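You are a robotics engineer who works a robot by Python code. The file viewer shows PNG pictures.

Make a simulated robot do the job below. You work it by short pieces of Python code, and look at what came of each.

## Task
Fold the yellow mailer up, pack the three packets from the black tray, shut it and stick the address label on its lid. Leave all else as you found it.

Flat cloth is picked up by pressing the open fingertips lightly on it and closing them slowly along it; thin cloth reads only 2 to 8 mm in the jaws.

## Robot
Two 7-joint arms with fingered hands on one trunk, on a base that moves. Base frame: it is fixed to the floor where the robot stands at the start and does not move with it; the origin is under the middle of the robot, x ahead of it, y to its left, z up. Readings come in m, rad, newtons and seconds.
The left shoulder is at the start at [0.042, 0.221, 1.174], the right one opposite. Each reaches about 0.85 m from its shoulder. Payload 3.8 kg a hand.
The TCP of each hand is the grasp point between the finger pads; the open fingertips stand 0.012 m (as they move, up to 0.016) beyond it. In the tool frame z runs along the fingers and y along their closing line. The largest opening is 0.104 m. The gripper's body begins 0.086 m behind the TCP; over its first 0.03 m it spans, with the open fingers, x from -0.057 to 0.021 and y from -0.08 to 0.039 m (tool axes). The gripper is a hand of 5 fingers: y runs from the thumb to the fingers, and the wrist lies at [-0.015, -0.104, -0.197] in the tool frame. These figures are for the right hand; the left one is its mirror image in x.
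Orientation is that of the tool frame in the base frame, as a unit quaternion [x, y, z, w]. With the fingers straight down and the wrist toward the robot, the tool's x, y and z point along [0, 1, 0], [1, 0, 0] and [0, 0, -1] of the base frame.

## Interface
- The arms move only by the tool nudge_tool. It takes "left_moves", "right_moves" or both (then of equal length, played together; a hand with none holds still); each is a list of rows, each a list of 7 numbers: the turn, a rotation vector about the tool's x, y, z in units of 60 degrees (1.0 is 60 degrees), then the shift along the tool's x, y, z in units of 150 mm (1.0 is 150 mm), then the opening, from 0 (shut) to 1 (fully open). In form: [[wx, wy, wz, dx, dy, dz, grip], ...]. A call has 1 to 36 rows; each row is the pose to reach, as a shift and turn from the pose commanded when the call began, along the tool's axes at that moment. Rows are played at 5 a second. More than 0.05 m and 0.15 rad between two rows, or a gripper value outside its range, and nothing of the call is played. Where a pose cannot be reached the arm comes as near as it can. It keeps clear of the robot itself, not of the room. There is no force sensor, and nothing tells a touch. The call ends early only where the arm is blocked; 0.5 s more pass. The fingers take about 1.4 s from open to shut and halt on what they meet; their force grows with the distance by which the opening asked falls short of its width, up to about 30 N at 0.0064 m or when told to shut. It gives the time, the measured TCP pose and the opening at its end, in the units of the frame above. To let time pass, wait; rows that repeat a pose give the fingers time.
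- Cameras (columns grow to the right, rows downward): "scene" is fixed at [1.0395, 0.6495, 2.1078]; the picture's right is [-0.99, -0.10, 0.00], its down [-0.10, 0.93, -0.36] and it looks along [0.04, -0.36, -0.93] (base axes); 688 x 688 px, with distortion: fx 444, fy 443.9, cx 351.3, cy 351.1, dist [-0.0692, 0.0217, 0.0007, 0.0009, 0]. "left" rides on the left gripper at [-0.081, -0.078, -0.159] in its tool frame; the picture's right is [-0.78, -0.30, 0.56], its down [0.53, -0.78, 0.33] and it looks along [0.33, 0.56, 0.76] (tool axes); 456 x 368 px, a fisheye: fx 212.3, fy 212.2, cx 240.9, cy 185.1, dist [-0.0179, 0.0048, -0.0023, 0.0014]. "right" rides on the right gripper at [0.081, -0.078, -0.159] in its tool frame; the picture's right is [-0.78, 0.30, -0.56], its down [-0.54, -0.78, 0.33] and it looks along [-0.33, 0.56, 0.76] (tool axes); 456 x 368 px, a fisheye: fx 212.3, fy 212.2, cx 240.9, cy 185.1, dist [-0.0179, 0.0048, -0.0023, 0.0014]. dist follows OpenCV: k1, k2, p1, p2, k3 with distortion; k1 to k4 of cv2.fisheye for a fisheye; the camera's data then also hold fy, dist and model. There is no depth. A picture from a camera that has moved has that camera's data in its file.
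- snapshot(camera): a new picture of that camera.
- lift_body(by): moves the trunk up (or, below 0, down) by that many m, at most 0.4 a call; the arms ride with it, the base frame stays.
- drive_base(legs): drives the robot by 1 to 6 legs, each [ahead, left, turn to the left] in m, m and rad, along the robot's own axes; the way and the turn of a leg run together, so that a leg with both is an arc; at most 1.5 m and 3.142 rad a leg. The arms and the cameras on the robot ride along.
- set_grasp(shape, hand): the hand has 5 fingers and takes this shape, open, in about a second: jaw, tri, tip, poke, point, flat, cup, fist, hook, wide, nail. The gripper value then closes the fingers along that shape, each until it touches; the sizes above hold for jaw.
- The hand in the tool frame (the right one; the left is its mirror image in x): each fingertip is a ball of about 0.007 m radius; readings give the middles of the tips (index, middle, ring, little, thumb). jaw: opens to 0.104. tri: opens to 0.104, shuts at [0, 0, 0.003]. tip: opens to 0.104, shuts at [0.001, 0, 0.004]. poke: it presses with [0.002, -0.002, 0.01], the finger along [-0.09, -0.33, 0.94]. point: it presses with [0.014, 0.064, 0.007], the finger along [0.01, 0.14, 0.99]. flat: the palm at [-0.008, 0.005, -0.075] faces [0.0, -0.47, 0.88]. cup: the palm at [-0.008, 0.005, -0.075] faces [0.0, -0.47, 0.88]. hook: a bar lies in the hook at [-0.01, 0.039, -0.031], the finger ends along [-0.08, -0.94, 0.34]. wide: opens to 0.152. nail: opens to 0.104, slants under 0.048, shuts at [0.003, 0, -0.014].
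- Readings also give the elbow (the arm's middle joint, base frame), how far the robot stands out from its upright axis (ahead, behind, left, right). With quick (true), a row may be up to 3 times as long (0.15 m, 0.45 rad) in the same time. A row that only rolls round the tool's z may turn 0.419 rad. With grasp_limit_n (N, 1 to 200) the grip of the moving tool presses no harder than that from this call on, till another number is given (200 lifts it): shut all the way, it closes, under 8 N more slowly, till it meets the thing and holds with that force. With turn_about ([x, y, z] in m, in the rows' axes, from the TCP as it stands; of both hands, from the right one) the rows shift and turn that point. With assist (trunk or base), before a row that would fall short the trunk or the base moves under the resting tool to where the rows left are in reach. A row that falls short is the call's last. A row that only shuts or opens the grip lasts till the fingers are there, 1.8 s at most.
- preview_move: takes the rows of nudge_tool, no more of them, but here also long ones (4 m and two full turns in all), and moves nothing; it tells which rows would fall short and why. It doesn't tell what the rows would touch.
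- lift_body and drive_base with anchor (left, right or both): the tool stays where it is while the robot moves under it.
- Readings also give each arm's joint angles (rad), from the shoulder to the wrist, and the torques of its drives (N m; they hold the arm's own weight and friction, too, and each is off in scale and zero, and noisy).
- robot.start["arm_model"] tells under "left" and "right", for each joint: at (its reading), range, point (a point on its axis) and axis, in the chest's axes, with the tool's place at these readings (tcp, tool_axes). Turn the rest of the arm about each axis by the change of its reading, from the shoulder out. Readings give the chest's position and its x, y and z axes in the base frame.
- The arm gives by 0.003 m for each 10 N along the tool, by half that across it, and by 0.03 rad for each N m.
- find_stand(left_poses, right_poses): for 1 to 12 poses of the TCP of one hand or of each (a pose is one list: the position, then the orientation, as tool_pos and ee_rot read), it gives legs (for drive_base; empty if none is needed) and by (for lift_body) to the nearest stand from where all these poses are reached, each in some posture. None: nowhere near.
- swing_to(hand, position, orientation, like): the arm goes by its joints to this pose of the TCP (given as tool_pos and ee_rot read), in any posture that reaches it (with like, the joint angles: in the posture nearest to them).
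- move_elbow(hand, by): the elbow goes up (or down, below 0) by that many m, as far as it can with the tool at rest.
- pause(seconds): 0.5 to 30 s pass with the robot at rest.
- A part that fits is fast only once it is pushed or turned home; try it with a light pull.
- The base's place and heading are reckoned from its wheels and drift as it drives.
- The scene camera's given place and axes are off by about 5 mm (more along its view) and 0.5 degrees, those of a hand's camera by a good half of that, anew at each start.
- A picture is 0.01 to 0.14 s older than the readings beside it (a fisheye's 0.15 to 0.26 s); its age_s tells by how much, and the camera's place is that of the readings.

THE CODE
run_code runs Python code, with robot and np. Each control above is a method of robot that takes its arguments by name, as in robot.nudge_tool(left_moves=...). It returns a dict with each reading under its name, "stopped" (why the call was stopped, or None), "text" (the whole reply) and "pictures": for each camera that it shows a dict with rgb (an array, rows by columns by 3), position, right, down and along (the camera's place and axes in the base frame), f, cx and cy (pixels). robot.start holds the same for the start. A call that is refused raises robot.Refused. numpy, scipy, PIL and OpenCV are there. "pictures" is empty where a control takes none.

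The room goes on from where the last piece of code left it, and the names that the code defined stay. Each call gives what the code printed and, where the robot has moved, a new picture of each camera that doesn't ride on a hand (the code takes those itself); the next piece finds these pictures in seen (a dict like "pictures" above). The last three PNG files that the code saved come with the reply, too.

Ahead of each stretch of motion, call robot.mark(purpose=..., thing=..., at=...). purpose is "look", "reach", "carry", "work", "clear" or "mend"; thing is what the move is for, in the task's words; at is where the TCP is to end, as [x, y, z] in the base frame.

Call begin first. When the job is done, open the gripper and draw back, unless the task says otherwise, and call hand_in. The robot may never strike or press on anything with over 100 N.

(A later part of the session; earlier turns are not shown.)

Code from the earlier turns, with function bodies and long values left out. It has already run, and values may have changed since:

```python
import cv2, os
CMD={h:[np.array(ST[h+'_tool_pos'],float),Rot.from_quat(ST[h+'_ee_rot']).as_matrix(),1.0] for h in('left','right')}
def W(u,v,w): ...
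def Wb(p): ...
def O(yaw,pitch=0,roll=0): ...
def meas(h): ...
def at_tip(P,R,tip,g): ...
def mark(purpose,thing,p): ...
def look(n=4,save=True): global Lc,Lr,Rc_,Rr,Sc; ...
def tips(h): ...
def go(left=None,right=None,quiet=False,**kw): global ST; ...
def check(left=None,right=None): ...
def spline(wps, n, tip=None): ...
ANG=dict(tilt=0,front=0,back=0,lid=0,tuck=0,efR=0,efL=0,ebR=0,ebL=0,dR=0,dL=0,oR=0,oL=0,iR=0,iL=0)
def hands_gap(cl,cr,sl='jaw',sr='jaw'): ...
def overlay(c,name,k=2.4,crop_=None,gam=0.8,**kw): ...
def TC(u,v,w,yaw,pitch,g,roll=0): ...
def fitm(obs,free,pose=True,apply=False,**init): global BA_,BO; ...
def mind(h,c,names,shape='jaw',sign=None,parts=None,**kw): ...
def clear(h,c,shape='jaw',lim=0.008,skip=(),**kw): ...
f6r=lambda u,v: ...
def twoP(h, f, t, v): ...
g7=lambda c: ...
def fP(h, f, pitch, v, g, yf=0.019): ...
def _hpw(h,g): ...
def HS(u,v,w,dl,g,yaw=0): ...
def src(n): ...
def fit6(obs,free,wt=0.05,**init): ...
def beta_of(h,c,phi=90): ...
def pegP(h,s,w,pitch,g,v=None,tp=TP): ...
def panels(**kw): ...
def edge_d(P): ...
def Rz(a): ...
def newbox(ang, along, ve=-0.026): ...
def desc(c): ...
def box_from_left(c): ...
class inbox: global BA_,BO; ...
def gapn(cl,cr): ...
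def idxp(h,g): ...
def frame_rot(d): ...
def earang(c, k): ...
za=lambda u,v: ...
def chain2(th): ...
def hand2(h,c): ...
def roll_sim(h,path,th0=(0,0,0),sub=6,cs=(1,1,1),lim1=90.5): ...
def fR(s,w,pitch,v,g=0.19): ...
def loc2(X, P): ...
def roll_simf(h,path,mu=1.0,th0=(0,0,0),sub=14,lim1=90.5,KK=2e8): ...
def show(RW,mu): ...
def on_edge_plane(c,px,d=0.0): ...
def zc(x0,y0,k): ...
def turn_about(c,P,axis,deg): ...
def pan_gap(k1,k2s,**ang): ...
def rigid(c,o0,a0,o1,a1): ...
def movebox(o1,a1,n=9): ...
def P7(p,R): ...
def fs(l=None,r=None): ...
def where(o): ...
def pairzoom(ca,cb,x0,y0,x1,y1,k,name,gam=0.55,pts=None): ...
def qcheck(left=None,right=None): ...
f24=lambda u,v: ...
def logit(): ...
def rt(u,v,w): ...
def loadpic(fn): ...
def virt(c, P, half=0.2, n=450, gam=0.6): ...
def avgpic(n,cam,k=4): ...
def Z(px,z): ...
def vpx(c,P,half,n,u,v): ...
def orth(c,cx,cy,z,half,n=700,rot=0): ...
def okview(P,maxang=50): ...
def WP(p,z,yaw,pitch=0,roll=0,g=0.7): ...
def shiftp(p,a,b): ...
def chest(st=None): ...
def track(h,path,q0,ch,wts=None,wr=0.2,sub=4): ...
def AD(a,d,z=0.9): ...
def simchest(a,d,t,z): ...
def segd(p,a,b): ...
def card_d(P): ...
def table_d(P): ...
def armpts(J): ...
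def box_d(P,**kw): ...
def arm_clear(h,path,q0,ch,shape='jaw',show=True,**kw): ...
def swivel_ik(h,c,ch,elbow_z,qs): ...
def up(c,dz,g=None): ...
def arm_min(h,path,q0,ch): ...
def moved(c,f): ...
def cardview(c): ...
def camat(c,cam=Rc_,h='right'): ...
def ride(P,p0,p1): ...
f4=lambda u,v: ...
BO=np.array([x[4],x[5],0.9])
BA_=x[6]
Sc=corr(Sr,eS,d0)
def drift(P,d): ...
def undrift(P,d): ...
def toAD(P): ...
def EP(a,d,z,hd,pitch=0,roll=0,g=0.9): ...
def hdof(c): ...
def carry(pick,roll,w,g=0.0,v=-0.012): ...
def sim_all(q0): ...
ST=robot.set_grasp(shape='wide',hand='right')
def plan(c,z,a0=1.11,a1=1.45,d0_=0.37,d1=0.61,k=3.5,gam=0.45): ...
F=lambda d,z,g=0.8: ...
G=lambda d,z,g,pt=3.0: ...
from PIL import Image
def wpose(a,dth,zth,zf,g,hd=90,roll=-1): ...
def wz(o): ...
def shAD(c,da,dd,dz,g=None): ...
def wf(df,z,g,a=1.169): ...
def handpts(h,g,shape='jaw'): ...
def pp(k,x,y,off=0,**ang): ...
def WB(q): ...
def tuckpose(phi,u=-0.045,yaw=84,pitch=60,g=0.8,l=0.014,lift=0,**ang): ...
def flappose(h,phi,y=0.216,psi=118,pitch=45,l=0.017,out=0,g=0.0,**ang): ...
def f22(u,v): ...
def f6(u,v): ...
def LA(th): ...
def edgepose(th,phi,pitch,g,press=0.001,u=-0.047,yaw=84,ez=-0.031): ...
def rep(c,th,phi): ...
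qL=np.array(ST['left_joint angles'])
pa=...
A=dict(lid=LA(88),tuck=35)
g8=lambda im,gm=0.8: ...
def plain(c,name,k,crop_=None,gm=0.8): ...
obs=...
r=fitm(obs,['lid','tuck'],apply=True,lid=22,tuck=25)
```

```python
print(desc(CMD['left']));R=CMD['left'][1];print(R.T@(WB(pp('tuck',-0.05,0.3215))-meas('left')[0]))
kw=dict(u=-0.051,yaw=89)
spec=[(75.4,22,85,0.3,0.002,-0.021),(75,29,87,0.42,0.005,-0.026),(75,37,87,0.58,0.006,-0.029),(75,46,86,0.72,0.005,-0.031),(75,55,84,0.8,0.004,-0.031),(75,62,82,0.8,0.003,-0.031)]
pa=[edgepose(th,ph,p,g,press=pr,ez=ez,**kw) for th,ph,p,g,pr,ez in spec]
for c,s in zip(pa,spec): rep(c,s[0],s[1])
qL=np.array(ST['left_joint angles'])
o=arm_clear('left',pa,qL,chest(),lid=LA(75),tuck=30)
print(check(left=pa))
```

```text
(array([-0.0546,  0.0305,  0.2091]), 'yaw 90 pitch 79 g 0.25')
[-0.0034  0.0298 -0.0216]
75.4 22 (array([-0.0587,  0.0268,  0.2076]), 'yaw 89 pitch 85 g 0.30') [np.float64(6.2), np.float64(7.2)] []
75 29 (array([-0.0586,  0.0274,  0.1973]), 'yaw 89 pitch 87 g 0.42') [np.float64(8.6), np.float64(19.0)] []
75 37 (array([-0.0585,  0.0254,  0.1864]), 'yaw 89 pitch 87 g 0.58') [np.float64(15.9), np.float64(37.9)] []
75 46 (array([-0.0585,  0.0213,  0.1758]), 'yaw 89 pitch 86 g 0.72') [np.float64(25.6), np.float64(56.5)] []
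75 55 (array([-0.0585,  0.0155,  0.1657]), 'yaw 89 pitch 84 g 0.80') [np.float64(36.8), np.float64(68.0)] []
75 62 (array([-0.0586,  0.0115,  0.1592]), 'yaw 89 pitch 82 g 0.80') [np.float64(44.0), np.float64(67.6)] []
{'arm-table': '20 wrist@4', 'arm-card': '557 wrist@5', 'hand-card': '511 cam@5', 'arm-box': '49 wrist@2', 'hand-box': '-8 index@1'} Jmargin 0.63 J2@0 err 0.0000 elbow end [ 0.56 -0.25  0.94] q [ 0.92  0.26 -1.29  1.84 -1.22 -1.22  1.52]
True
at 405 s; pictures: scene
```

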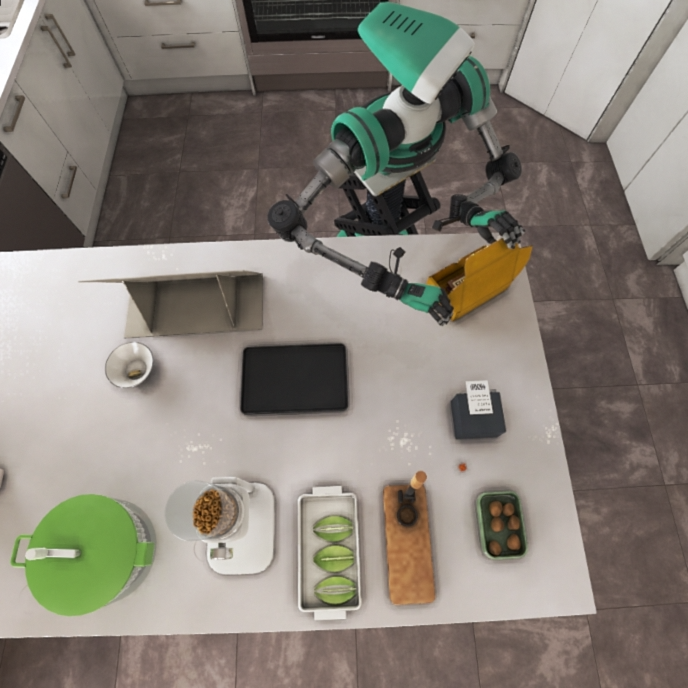

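```python
kw=dict(u=-0.047,yaw=89)
spec=[(75.6,22,85,0.28,0.002,-0.024),(75.5,29,87,0.40,0.005,-0.029),(75,37,87,0.56,0.007,-0.031),(75,46,86,0.72,0.006,-0.031),(75,55,84,0.8,0.005,-0.031),(75,62,82,0.8,0.003,-0.031)]
pa=[edgepose(th,ph,p,g,press=pr,ez=ez,**kw) for th,ph,p,g,pr,ez in spec]
go(left=pa,grasp_limit_n=20)
look(3,False)
A=dict(lid=LA(75),tuck=62)
overlay(Rc_,'r.png',2.2,**A)
overlay(Lc,'l.png',2.2,**A)
overlay(Sc,'a.png',6,(380,200,560,340),**A)
print(Wb(tips('left')));print(np.round(ST['left_fingertips'],4))
```

```text
t 406.6
left box [-0.0546  0.0081  0.1659] err [-0.     -0.0034  0.0067] rot [ 0.0121 -0.0046 -0.0095] w 0.0841 q [0.922, 0.246, -1.286, 1.843, -1.222, -1.222, 1.518] tq [8.13, -0.78, 4.39, 1.73, 0.69, -0.05, -0.18]
right box [0.1663 0.0801 0.1398] err [-0.     -0.0011 -0.0006] rot [ 0.0016  0.0027 -0.0022] w 0.0 q [0.368, 1.272, -0.131, 1.838, 1.916, -0.367, -0.599] tq [10.63, 9.68, 8.08, 2.22, 0.25, 0.95, -0.01]
[[-0.0495  0.015   0.2309]
 [-0.0649  0.018   0.2136]
 [-0.0822  0.0158  0.2187]
 [-0.0984 -0.0016  0.2224]
 [-0.0541  0.005   0.1168]]
[[-0.0052  0.0653 -0.0013]
 [ 0.0104  0.0486  0.0035]
 [ 0.0276  0.0534  0.0002]
 [ 0.0433  0.0548 -0.018 ]
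 [-0.0003 -0.0491  0.0032]]
at 407 s; pictures: scene, r.png, l.png, a.png
```

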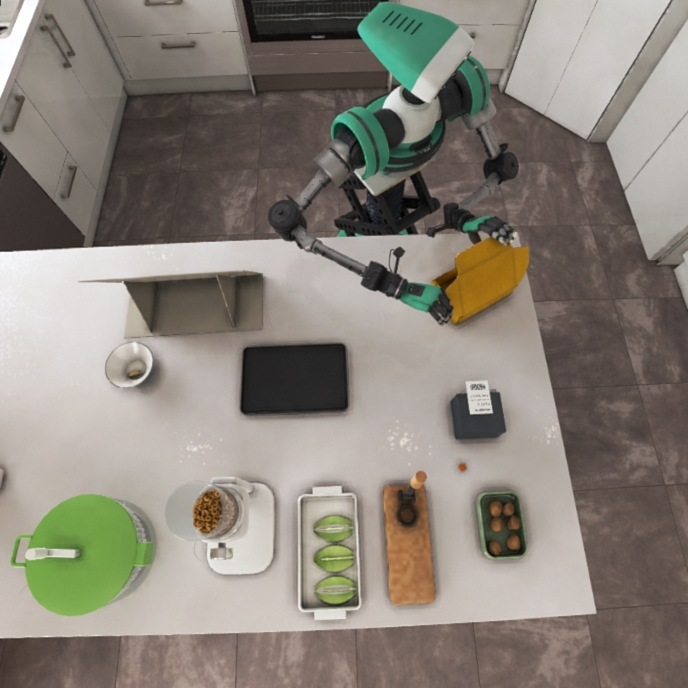

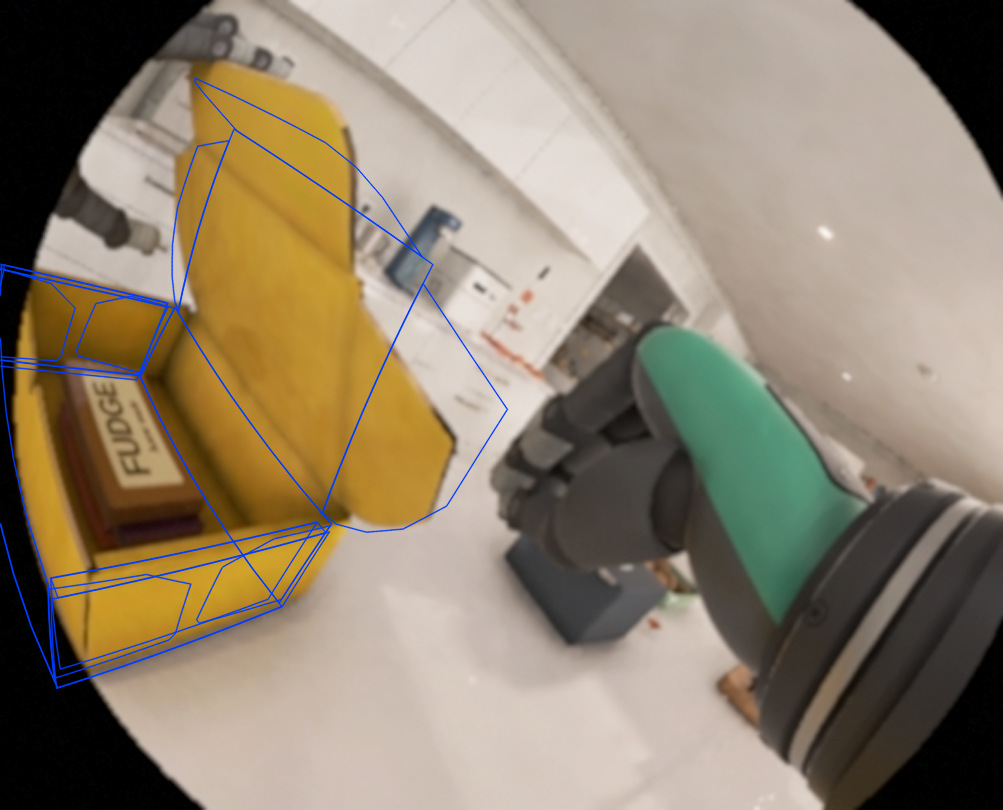

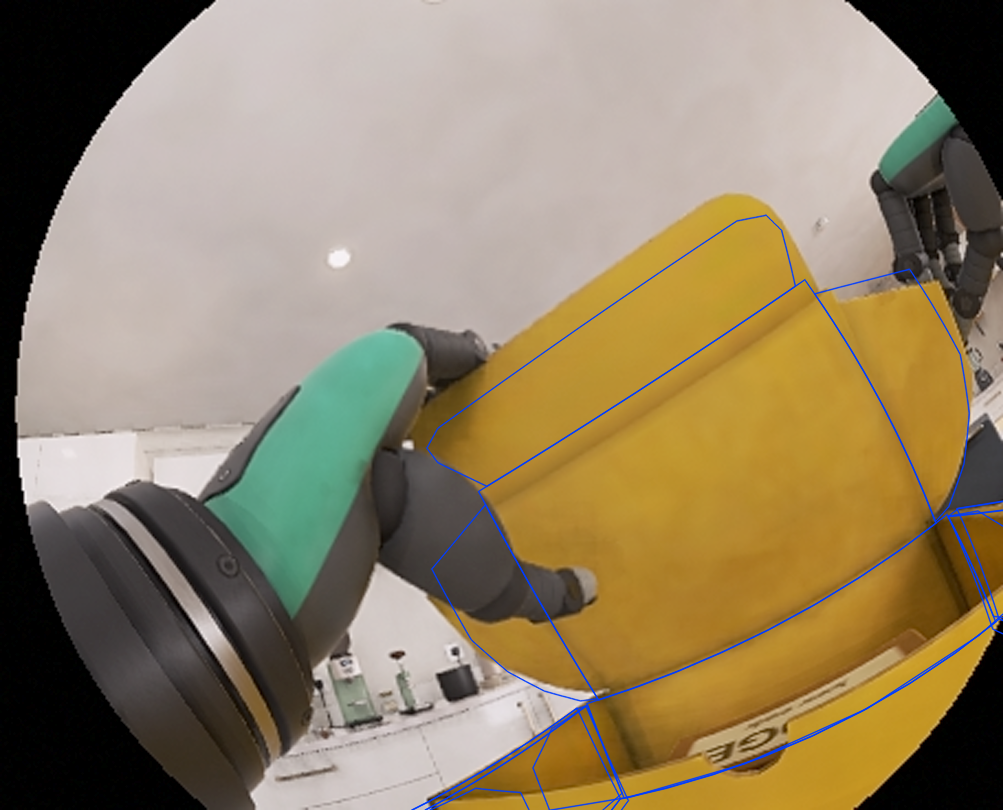

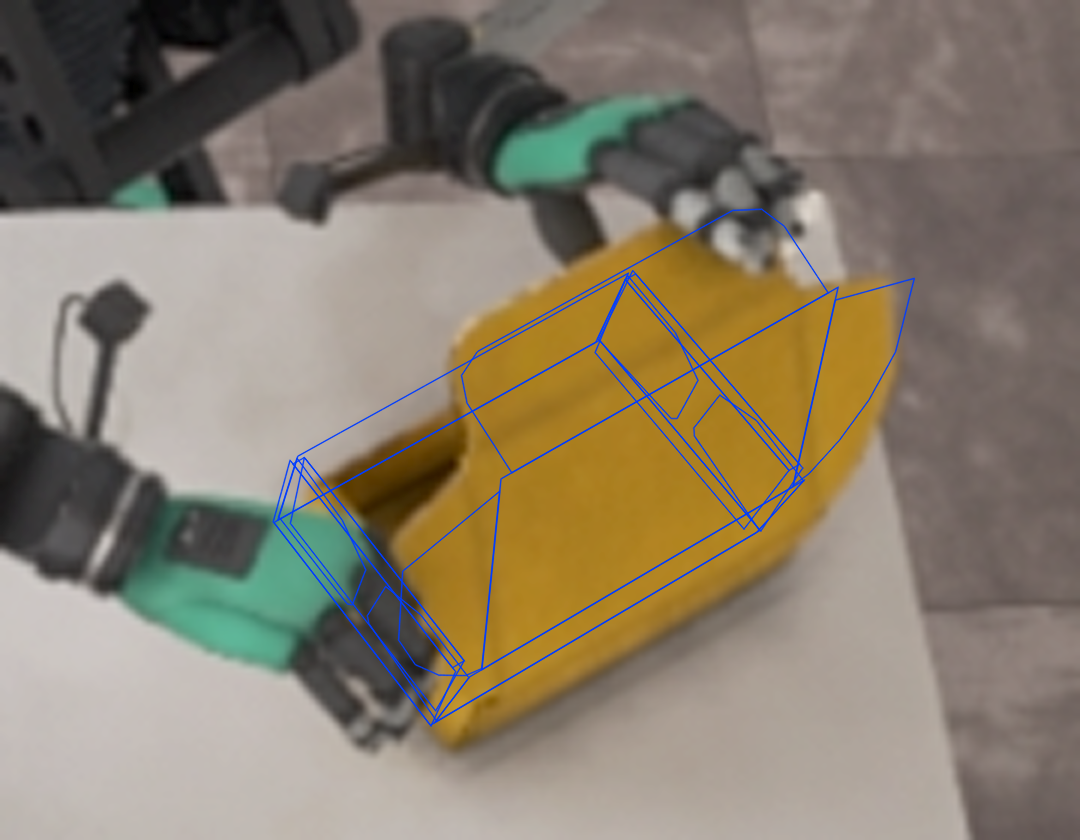

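```python
plain(Rc_,'r.png',4.5,(0,0,230,230*1+90)) if 0 else None
plain(Rc_,'r.png',4,(0,70,240,320))
plain(Lc,'l.png',4,(180,130,456,368))
obs=[(Rc_,'lid',(0.098,0.131),f22(345,515)),(Rc_,'lid',(-0.098,0.131),f22(199,316)),(Rc_,'dR',(0.151,0.24),f22(455,440)),(Rc_,'lid',(0.098,0.265),f22(362,285)),
(Lc,'dR',(0.151,0.24),f22(938,282)),(Lc,'lid',(-0.098,0.131),f22(608,692)),(Lc,'lid',(0.098,0.131),f22(930,520)),(Lc,'tuck',(0.087,0.314),f22(755,198)),
(Sc,'dL',(-0.151,0.24),f6(892,278)),(Sc,'tuck',(0.087,0.314),f6(455,345)),(Sc,'base',(0.108,0.068),f6(455,750)),(Sc,'front',(0.1055,-0.133),f6(328,478)),(Rc_,'oR',(0.171,-0.0695),f22(89,572)),(Rc_,'base',(0.108,-0.069),f22(88,655))]
r=fitm(obs,['lid','tuck','back','tilt'],apply=False,lid=40,tuck=12)
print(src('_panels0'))
```

```text
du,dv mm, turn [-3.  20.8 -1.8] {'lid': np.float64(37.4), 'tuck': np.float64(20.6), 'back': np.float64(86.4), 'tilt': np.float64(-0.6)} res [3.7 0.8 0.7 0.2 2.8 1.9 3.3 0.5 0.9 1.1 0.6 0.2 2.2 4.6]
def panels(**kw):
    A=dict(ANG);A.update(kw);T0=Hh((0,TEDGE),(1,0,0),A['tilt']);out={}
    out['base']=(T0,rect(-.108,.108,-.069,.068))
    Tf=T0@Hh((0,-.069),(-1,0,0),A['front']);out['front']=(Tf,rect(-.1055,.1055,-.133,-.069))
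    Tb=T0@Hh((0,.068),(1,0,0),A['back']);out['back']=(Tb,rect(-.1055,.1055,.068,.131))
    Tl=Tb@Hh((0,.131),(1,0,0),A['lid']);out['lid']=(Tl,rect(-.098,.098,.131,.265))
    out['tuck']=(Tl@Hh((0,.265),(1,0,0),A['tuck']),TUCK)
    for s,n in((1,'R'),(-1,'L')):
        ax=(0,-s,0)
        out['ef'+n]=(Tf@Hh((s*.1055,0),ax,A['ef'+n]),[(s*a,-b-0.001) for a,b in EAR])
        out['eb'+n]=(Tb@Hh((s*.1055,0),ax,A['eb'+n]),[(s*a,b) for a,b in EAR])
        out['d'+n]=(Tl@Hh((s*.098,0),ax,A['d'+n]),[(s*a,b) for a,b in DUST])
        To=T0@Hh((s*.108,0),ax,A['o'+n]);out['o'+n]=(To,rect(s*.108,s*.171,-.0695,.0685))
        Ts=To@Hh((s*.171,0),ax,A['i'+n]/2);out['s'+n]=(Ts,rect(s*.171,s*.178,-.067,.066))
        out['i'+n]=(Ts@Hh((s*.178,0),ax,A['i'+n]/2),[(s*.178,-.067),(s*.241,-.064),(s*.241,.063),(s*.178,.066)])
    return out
at 407 s; pictures: r.png, l.png
```

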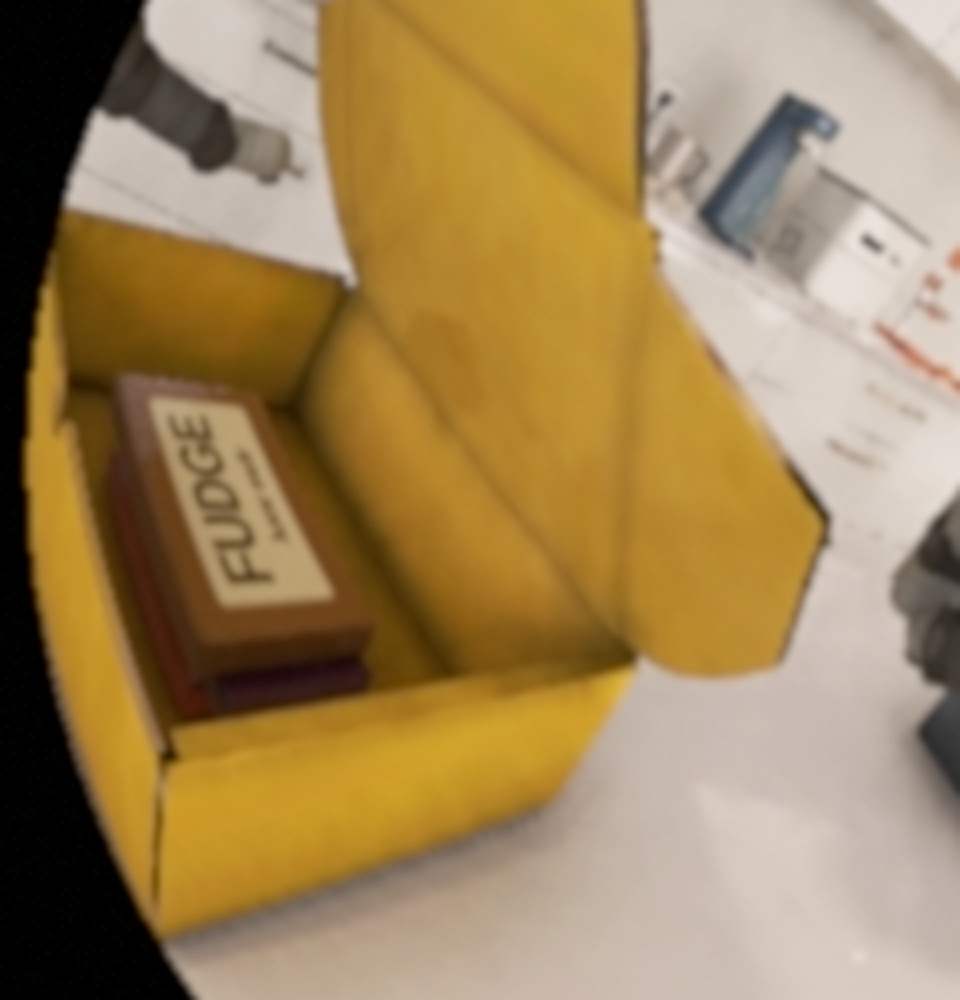

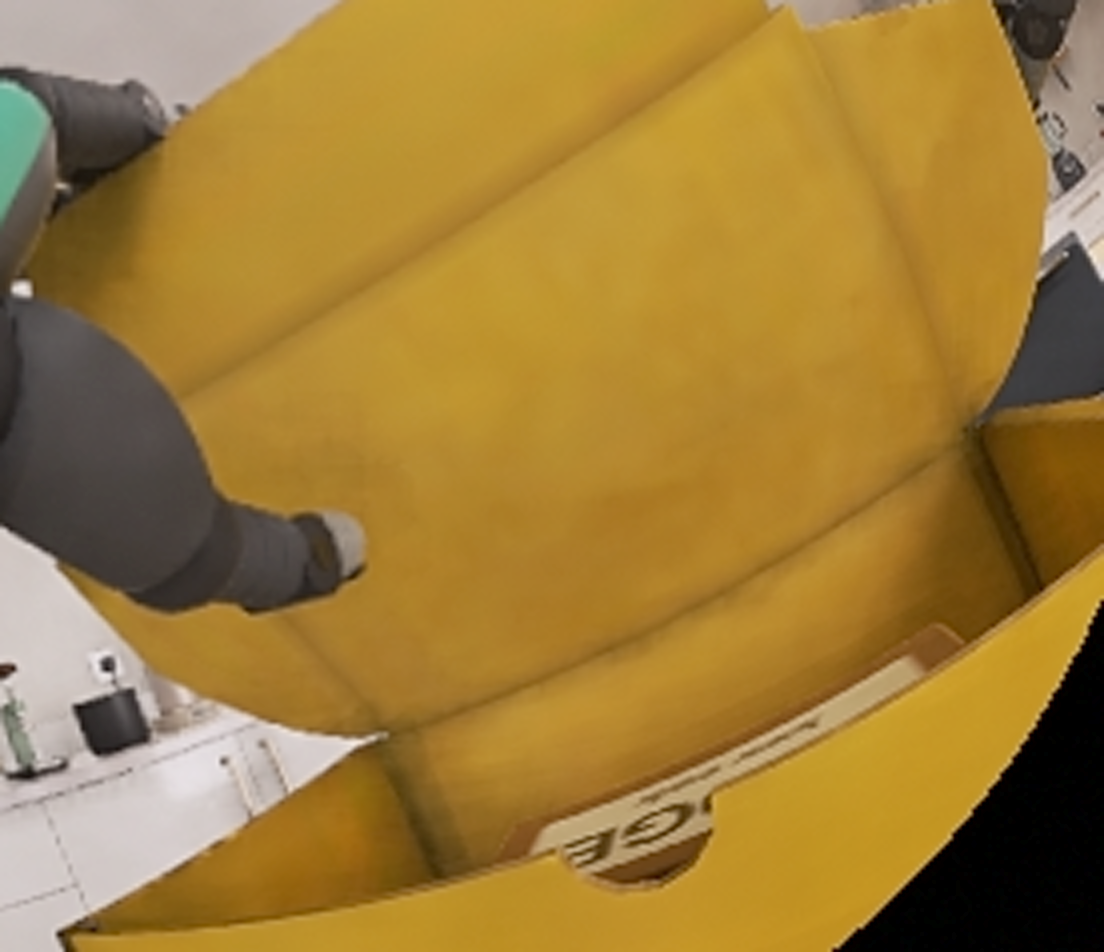

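```python
r=fitm(obs,['lid','tuck','back'],apply=True,lid=40,tuck=12);ANG.update(r)
E=WB(pp('tuck',-0.047,0.3215));p,R=meas('left');c=CMD['left']
print(desc(c),Wb(E),'meas',R.T@(E-p),'cmd',c[1].T@(E-c[0]))
print(desc(CMD['right']),toAD(BO),BA_)
def edgepose2(th,phi,pitch,g,e,u=-0.045,yaw=90):
    A=dict(lid=LA(th),tuck=phi);return at_tip(WB(pp('tuck',u,0.3215,**A)),O(yaw,pitch),np.array([-0.006,e[0],e[1]]),g)
```

```text
du,dv mm, turn [-3.1 20.6 -1.6] {'lid': np.float64(39.5), 'tuck': np.float64(19.6), 'back': np.float64(84.5)} res [4.  0.9 0.4 0.4 2.9 2.3 3.5 0.4 0.7 1.1 0.4 0.3 2.2 4.8]
(array([-0.0512, -0.0105,  0.1592]), 'yaw 91 pitch 82 g 0.80') [-0.047  -0.0461  0.2086] meas [-0.0043  0.0382 -0.0374] cmd [-0.0039  0.044  -0.0422]
(array([0.1677, 0.0653, 0.1404]), 'yaw 125 pitch 45 g 0.00') [0.7314 0.2244 0.9   ] 34.92580610063304
at 407 s; pictures: none, as the robot has not moved
```

```python
spec=[(56.5,16,81,(0.040,-0.038)),(58,13,79,(0.037,-0.035)),(62,11,77,(0.036,-0.034)),(67,10,75,(0.036,-0.034)),(72,10,73,(0.036,-0.034)),(75,10,72,(0.036,-0.034)),(76,10,72,(0.036,-0.034))]
pa=[edgepose2(th,ph,p,0.8,e,u=-0.047) for th,ph,p,e in spec]
thR=np.array([0.0,-0.004,0.003])
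def anchorR(dw,yaw=135,pitch=35,u=0.1055,v=-0.050): return at_tip(W(u,v,0.065+0.0075+dw),O(yaw,pitch),thR,0)
pr=spline([CMD['right'],TC(0.185,0.02,0.125,128,42,0),TC(0.155,-0.04,0.10,133,37,0),anchorR(0.008)],len(pa))
qL=np.array(ST['left_joint angles']);qR=np.array(ST['right_joint angles'])
for a,b,s in zip(pa,pr,spec): print(desc(a),desc(b),clear('right',b,lim=0.02,lid=LA(s[0]),tuck=s[1]),hands_gap(a,b))
o=arm_clear('right',pr,qR,chest(),lid=LA(70));o=arm_clear('left',pa,qL,chest(),lid=LA(70))
print(clear('right',anchorR(0),lim=0.03,lid=LA(74),tuck=108))
print(check(left=pa,right=pr))
```

```text
(array([-0.053 , -0.0111,  0.1671]), 'yaw 90 pitch 81 g 0.80') (array([0.1764, 0.0518, 0.1362]), 'yaw 126 pitch 44 g 0.00') ['index-dR(out) 20'] cam-cam 164
(array([-0.053 , -0.0091,  0.1747]), 'yaw 90 pitch 79 g 0.80') (array([0.1856, 0.0249, 0.1271]), 'yaw 128 pitch 42 g 0.00') [] cam-cam 165
(array([-0.053 ,  0.0012,  0.1835]), 'yaw 90 pitch 77 g 0.80') (array([ 0.1767, -0.0015,  0.1159]), 'yaw 130 pitch 40 g 0.00') [] cam-cam 151
(array([-0.053 ,  0.0151,  0.1911]), 'yaw 90 pitch 75 g 0.80') (array([ 0.1635, -0.0266,  0.1059]), 'yaw 132 pitch 38 g 0.00') [] cam-cam 140
(array([-0.053 ,  0.0288,  0.1969]), 'yaw 90 pitch 73 g 0.80') (array([ 0.1451, -0.0471,  0.0954]), 'yaw 134 pitch 36 g 0.00') [] cam-index 116
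(array([-0.053 ,  0.0374,  0.1997]), 'yaw 90 pitch 72 g 0.80') (array([ 0.1162, -0.0499,  0.0878]), 'yaw 135 pitch 35 g 0.00') ['index-front(in) 20', 'index-efR(out) 17', 'thumb-efR(out) 17', 'index-oR(in) 15', 'middle-oR(out) 17', 'thumb-oR(out) 13', 'index-sR(out) 15', 'middle-sR(out) 17', 'thumb-sR(out) 13', 'index-iR(in) 15', 'thumb-iR(in) 16'] cam-index 86
(array([-0.053 ,  0.0405,  0.2007]), 'yaw 90 pitch 72 g 0.80') (array([ 0.1044, -0.0489,  0.0853]), 'yaw 135 pitch 35 g 0.00') ['index-front(in) 18', 'thumb-front(in) 17', 'index-efR(in) 16', 'middle-efR(out) 15', 'thumb-efR(in) 12', 'index-oR(in) 15', 'middle-oR(in) 11', 'ring-oR(out) 18', 'thumb-oR(in) 10', 'index-sR(out) 12', 'middle-sR(out) 11', 'ring-sR(out) 18', 'thumb-sR(out) 9', 'index-iR(out) 12', 'middle-iR(in) 12', 'thumb-iR(in) 9'] cam-palm 76
{'arm-table': '76 elbow@4', 'arm-card': '112 elbow@0', 'hand-card': '244 cuff@2', 'arm-box': '158 wrist@6', 'hand-box': '10 thumb@6'} Jmargin 0.32 J4@6 err 0.0000 elbow end [1.32 0.01 1.07] q [-0.35  1.32  0.43  2.19  1.76 -0.41 -0.44]
{'arm-table': '33 wrist@0', 'arm-card': '558 wrist@0', 'hand-card': '511 cam@0', 'arm-box': '85 wrist@6', 'hand-box': '-7 ring@1'} Jmargin 0.58 J2@6 err 0.0000 elbow end [ 0.56 -0.22  0.96] q [ 1.03  0.17 -1.13  1.78 -0.86 -1.14  1.32]
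['index-front(in) 13', 'middle-front(in) 24', 'thumb-front(in) 12', 'index-efR(in) 8', 'middle-efR(out) 7', 'ring-efR(out) 17', 'thumb-efR(in) 4', 'index-oR(in) 9', 'middle-oR(in) 3', 'ring-oR(out) 12', 'thumb-oR(in) 2', 'index-sR(out) 5', 'middle-sR(out) 3', 'ring-sR(out) 12', 'thumb-sR(out) 1', 'index-iR(out) 5', 'middle-iR(in) 5', 'ring-iR(in) 17', 'thumb-iR(in) 1']
True
at 407 s; pictures: scene
```

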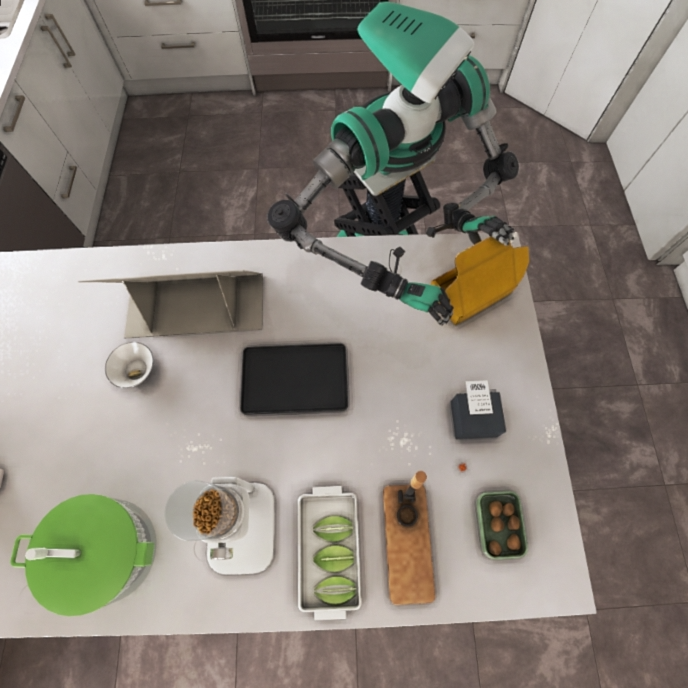

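```python
mark('mend','mailer tuck flap',pa[-1][0])
go(left=pa,right=pr)
look(3,False)
ANG.update(lid=LA(76),tuck=10)
overlay(Rc_,'r.png',2.2)
overlay(Lc,'l.png',2.2)
overlay(Sc,'a.png',6,(380,200,560,340))
print(Wb(tips('left')));print(np.round(ST['left_fingertips'],4));print(Wb(tips('right')))
```

```text
t 408.5
left box [-0.0539  0.0396  0.2024] err [-0.0009 -0.0009  0.0017] rot [ 0.0011  0.0029 -0.0023] w 0.0847 q [1.031, 0.178, -1.131, 1.792, -0.855, -1.138, 1.306] tq [12.09, -1.97, 6.26, 3.87, -0.52, 0.06, 0.0]
right box [ 0.106  -0.0485  0.0855] err [0.0016 0.0004 0.0002] rot [ 0.0011 -0.0017 -0.0016] w 0.0 q [-0.347, 1.304, 0.435, 2.199, 1.738, -0.424, -0.426] tq [7.38, 7.61, 7.55, 1.64, 0.27, 1.03, 0.04]
[[-0.0489  0.0601  0.2472]
 [-0.0641  0.0579  0.2476]
 [-0.0809  0.0548  0.2488]
 [-0.0962  0.0401  0.2528]
 [-0.054   0.0272  0.1539]]
[[-0.0048  0.049   0.0057]
 [ 0.0104  0.0486  0.0035]
 [ 0.0272  0.0487  0.0001]
 [ 0.0425  0.048  -0.0151]
 [-0.0001 -0.05    0.0031]]
[[ 0.0971 -0.0494  0.0839]
 [ 0.1105 -0.0376  0.0834]
 [ 0.1236 -0.0259  0.0878]
 [ 0.1389 -0.02    0.0987]
 [ 0.1075 -0.0502  0.0811]]
at 409 s; pictures: scene, r.png, l.png, a.png
```

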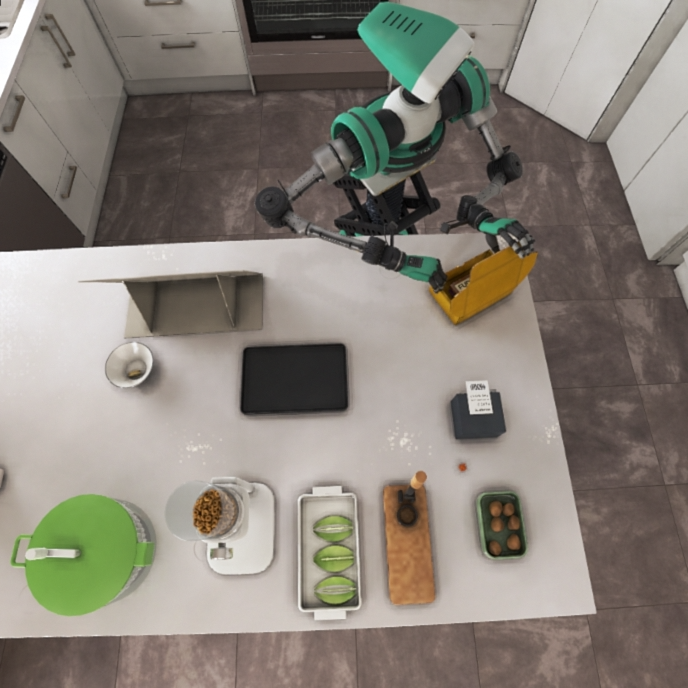

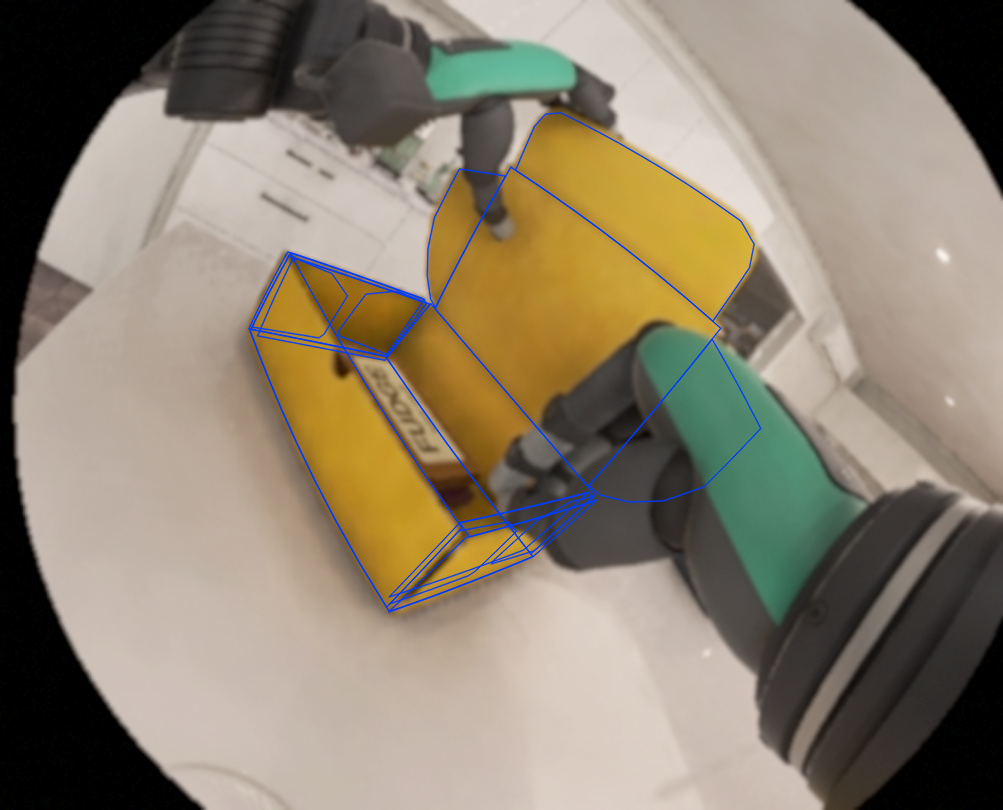

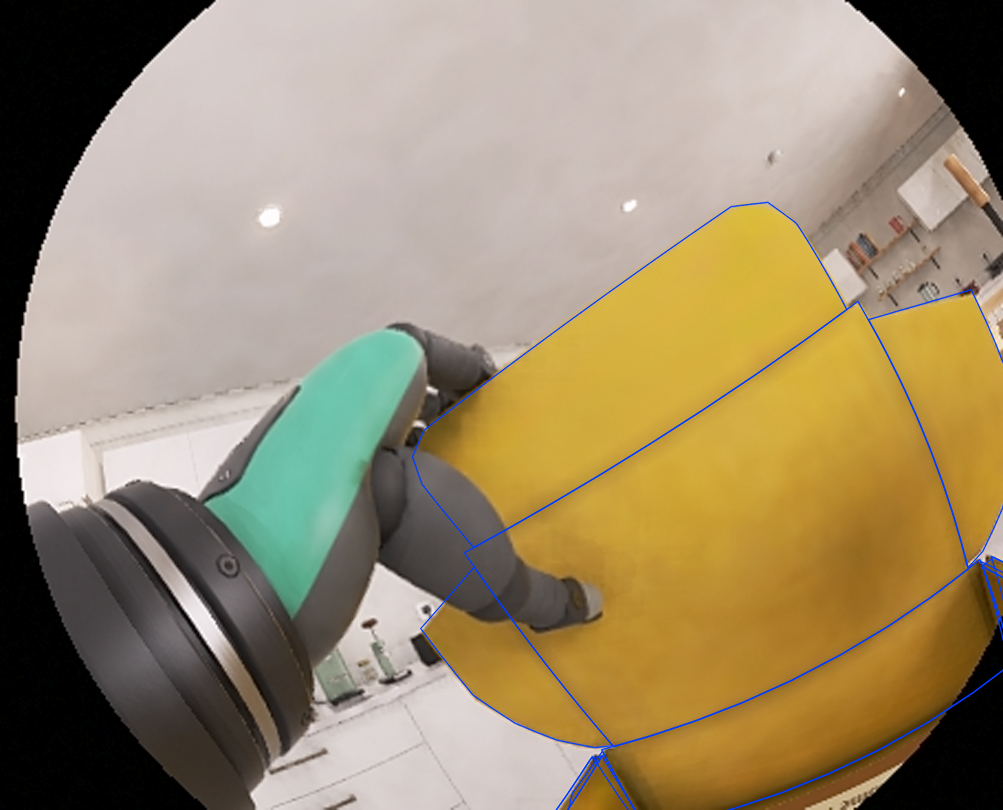

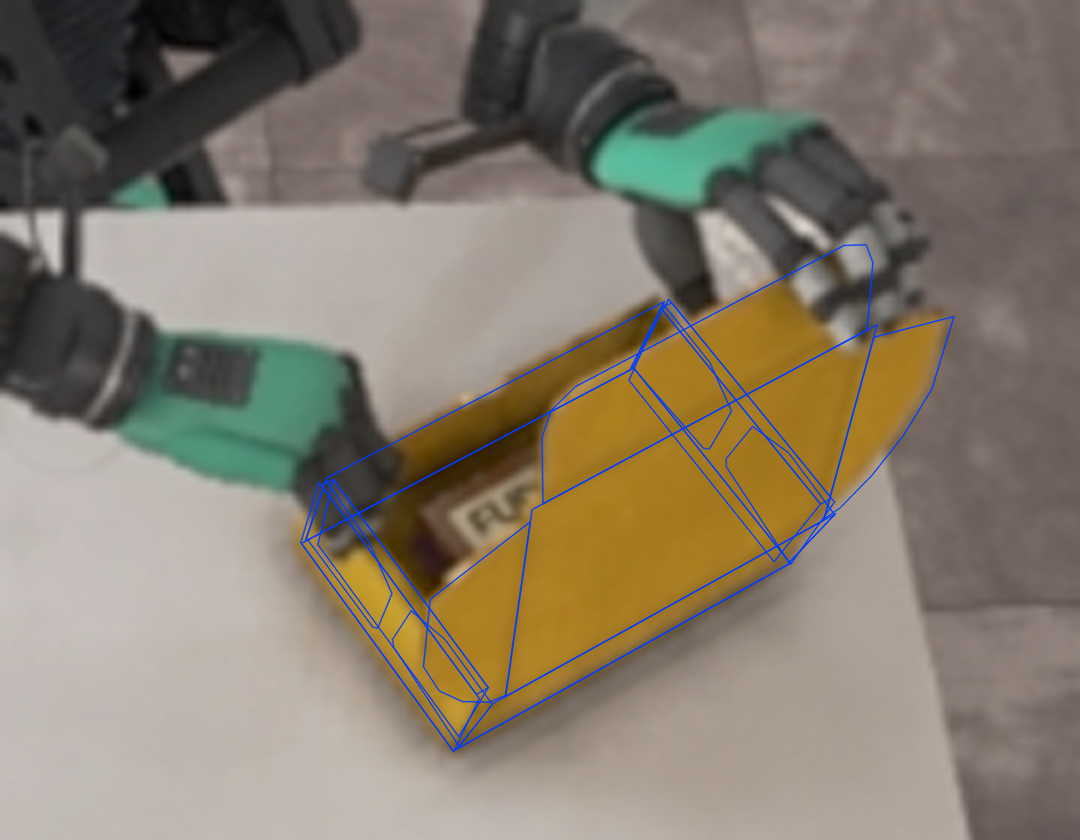

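```python
spec=[(76.5,10,72.5,(0.0365,-0.034)),(77.5,12,73,(0.039,-0.036)),(78,16,74,(0.044,-0.039)),(78,24,75,(0.048,-0.040)),(78,34,76,(0.049,-0.040)),(78,44,77,(0.049,-0.040)),(78,53,77,(0.047,-0.039))]
pa=[edgepose2(th,ph,p,0.8,e,u=-0.047) for th,ph,p,e in spec]
pr=[anchorR(0.001),anchorR(-0.005)]
print(hands_gap(pa[-1],pr[-1]))
mark('work','mailer tuck flap',pa[-1][0])
go(left=pa,right=pr)
look(3,False)
A=dict(lid=LA(78),tuck=53)
overlay(Rc_,'r.png',2.2,**A)
overlay(Lc,'l.png',2.2,**A)
overlay(Sc,'a.png',6,(380,200,560,340),**A)
print(Wb(tips('left')));print(np.round(ST['left_fingertips'],4));print(Wb(tips('right')))
```

```text
cam-index 87
t 410.6
left box [-0.0534  0.0208  0.1678] err [-0.0004 -0.0019  0.0032] rot [ 0.0064 -0.0026 -0.0054] w 0.084 q [0.948, 0.213, -1.206, 1.785, -1.08, -1.141, 1.464] tq [10.86, -1.32, 4.91, 3.31, -0.14, -0.05, -0.13]
right box [ 0.1048 -0.0501  0.0763] err [ 0.0004 -0.0012  0.004 ] rot [ 0.0067  0.0007 -0.0023] w 0.0 q [-0.344, 1.295, 0.405, 2.196, 1.745, -0.405, -0.457] tq [5.18, 7.64, 5.06, 0.61, -0.13, 0.34, -0.19]
[[-0.0475  0.0359  0.2124]
 [-0.0638  0.0349  0.2144]
 [-0.0806  0.0317  0.2152]
 [-0.096   0.0168  0.2178]
 [-0.0532  0.0129  0.1183]]
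[[-0.0059  0.0468  0.005 ]
 [ 0.0104  0.0486  0.0035]
 [ 0.0272  0.0487  0.0001]
 [ 0.0425  0.048  -0.0151]
 [-0.0001 -0.05    0.0031]]
[[ 0.095  -0.0499  0.0747]
 [ 0.1094 -0.0392  0.0743]
 [ 0.1224 -0.0276  0.0787]
 [ 0.1378 -0.0218  0.0896]
 [ 0.1049 -0.0506  0.0748]]
at 411 s; pictures: scene, r.png, l.png, a.png
```

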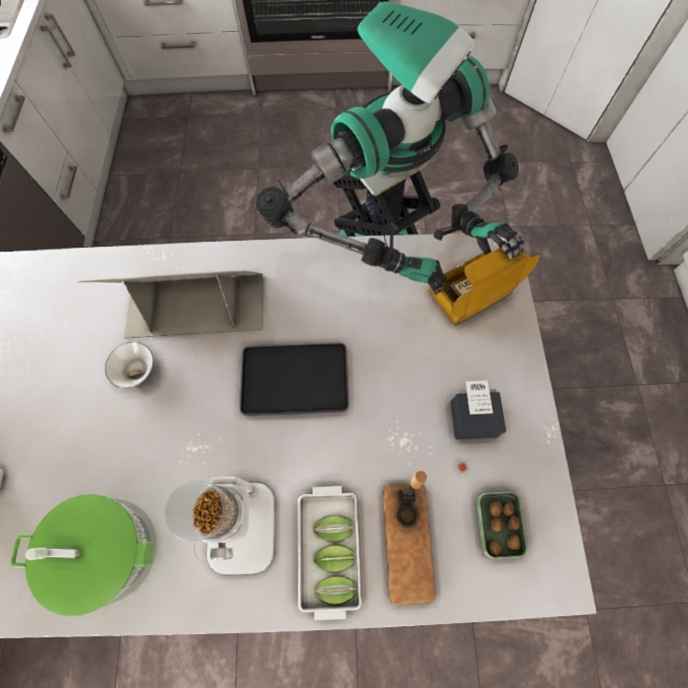

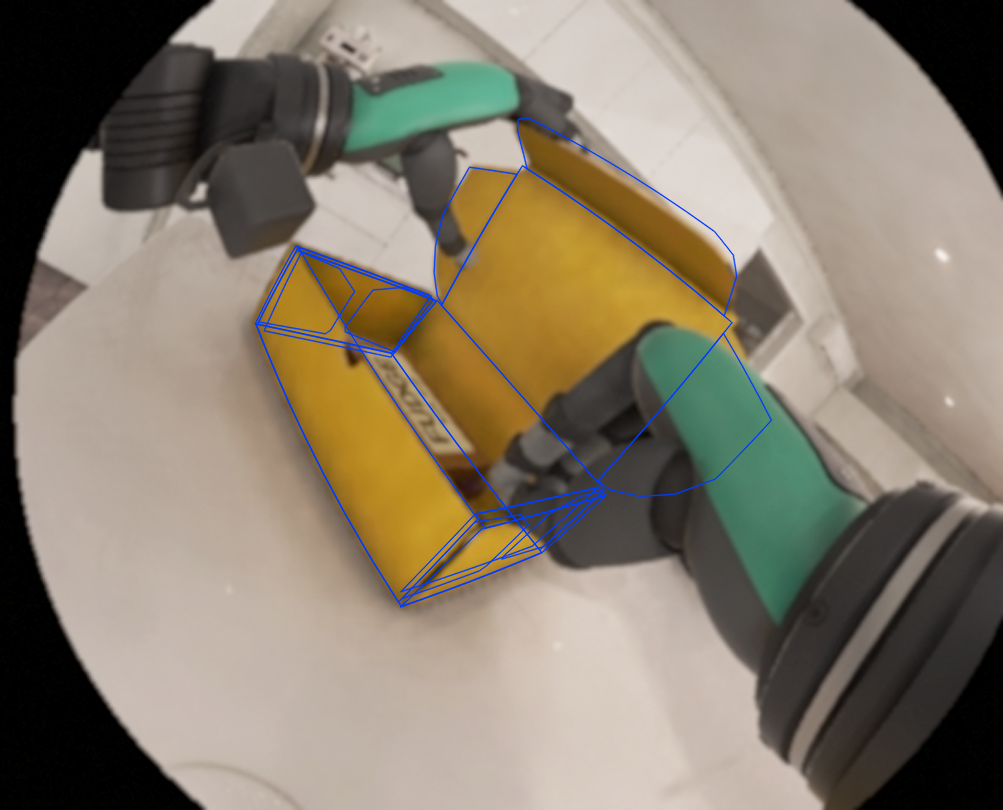

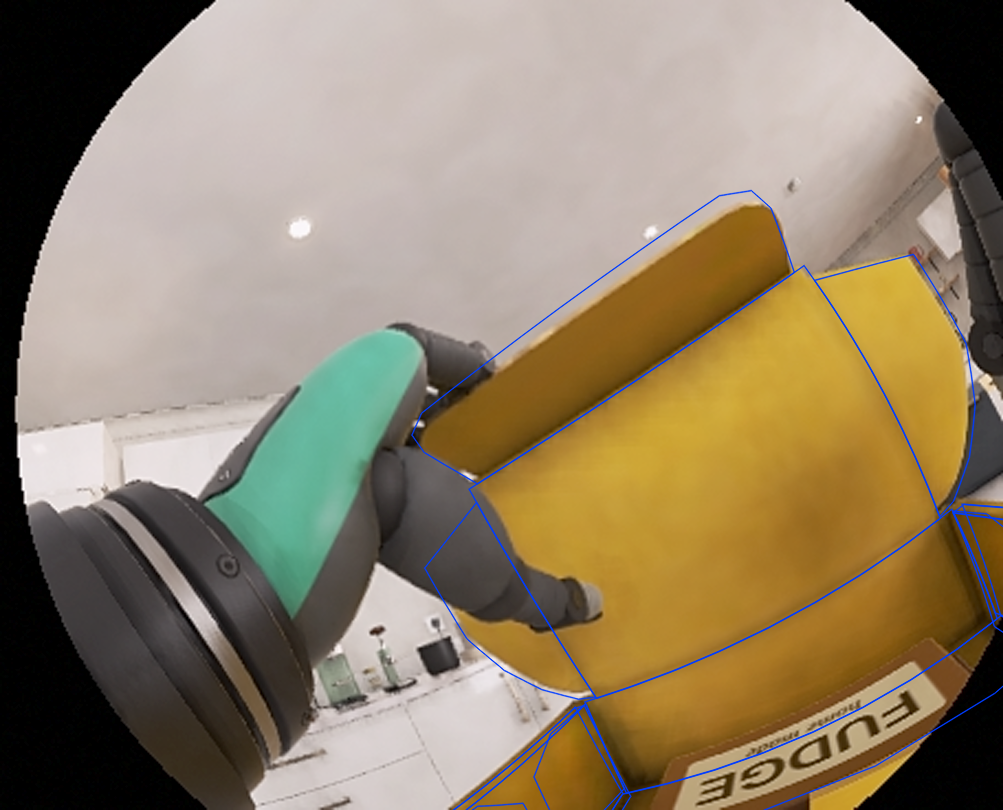

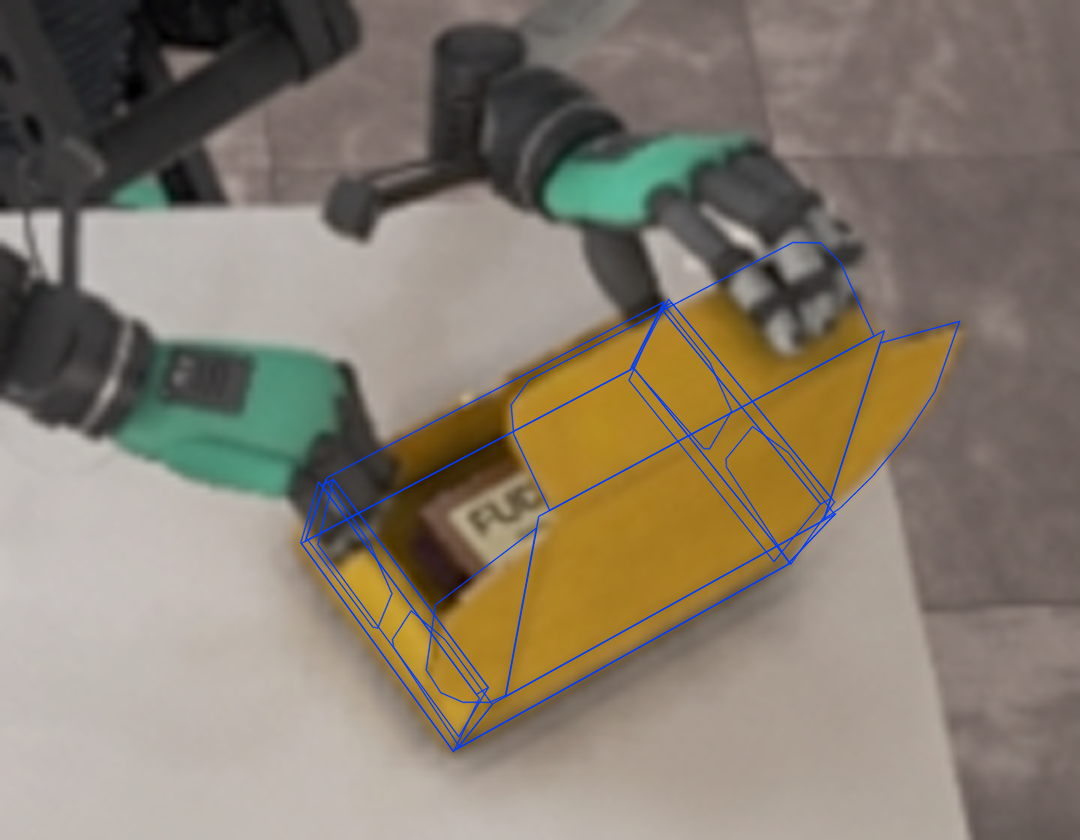

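```python
def tippose(th,phi,pitch,g=0.8,s=0.020,press=0.004,u=-0.0475,yaw=90):
    A=dict(lid=LA(th),tuck=phi);return at_tip(WB(pp('tuck',u,0.265+s,-(0.0085-press),**A)),O(yaw,pitch),np.array([-0.006,0.007+0.052*g,0.004]),g)
pa=[tippose(*x) for x in[(82,64,76),(84,78,74),(85,92,71),(85,104,68),(85,112,66)]]
print(desc(CMD['left']))
for c in pa: print(desc(c),hands_gap(c,CMD['right']),clear('left',c,lim=0.015,skip=('tuck',),lid=LA(85)))
go(left=pa)
look(3,False)
A=dict(lid=LA(85),tuck=112)
overlay(Rc_,'r.png',2.2,**A)
overlay(Lc,'l.png',2.2,**A)
overlay(Sc,'a.png',6,(380,200,560,340),**A)
print(Wb(tips('left')));print(np.round(ST['left_fingertips'],4))
```

```text
(array([-0.053 ,  0.0227,  0.1646]), 'yaw 90 pitch 77 g 0.80')
(array([-0.0535,  0.0223,  0.1612]), 'yaw 90 pitch 76 g 0.80') cam-index 88 []
(array([-0.0535,  0.0234,  0.1585]), 'yaw 90 pitch 74 g 0.80') cam-index 88 ['middle-lid(in) 15']
(array([-0.0535,  0.0222,  0.1552]), 'yaw 90 pitch 71 g 0.80') cam-palm 89 ['index-lid(in) 13', 'middle-lid(in) 12']
(array([-0.0535,  0.0198,  0.1519]), 'yaw 90 pitch 68 g 0.80') cam-palm 90 ['index-lid(in) 13', 'middle-lid(in) 12']
(array([-0.0535,  0.0187,  0.1499]), 'yaw 90 pitch 66 g 0.80') cam-palm 90 ['index-lid(in) 13', 'middle-lid(in) 12']
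t 412.1
left box [-0.0519  0.0153  0.1586] err [ 0.0016 -0.0034  0.0087] rot [ 0.0209  0.001  -0.0019] w 0.0867 q [0.942, 0.202, -1.159, 1.862, -0.845, -1.187, 1.281] tq [6.67, 0.0, 2.78, 0.94, 1.68, -0.81, -0.07]
right box [ 0.1047 -0.0504  0.0761] err [ 0.0003 -0.0015  0.0038] rot [ 0.0067  0.0007 -0.0023] w 0.0 q [-0.344, 1.295, 0.403, 2.196, 1.745, -0.403, -0.459] tq [5.19, 7.14, 5.58, 0.95, -0.1, 0.21, -0.14]
[[-0.0469  0.0396  0.2062]
 [-0.0629  0.0405  0.2062]
 [-0.0797  0.0351  0.2066]
 [-0.0944  0.0201  0.2087]
 [-0.0519 -0.0012  0.1113]]
[[-0.005   0.0533  0.0039]
 [ 0.011   0.0536  0.0048]
 [ 0.0278  0.0519 -0.0004]
 [ 0.0425  0.048  -0.0151]
 [-0.0001 -0.05    0.0031]]
at 412 s; pictures: scene, r.png, l.png, a.png
```

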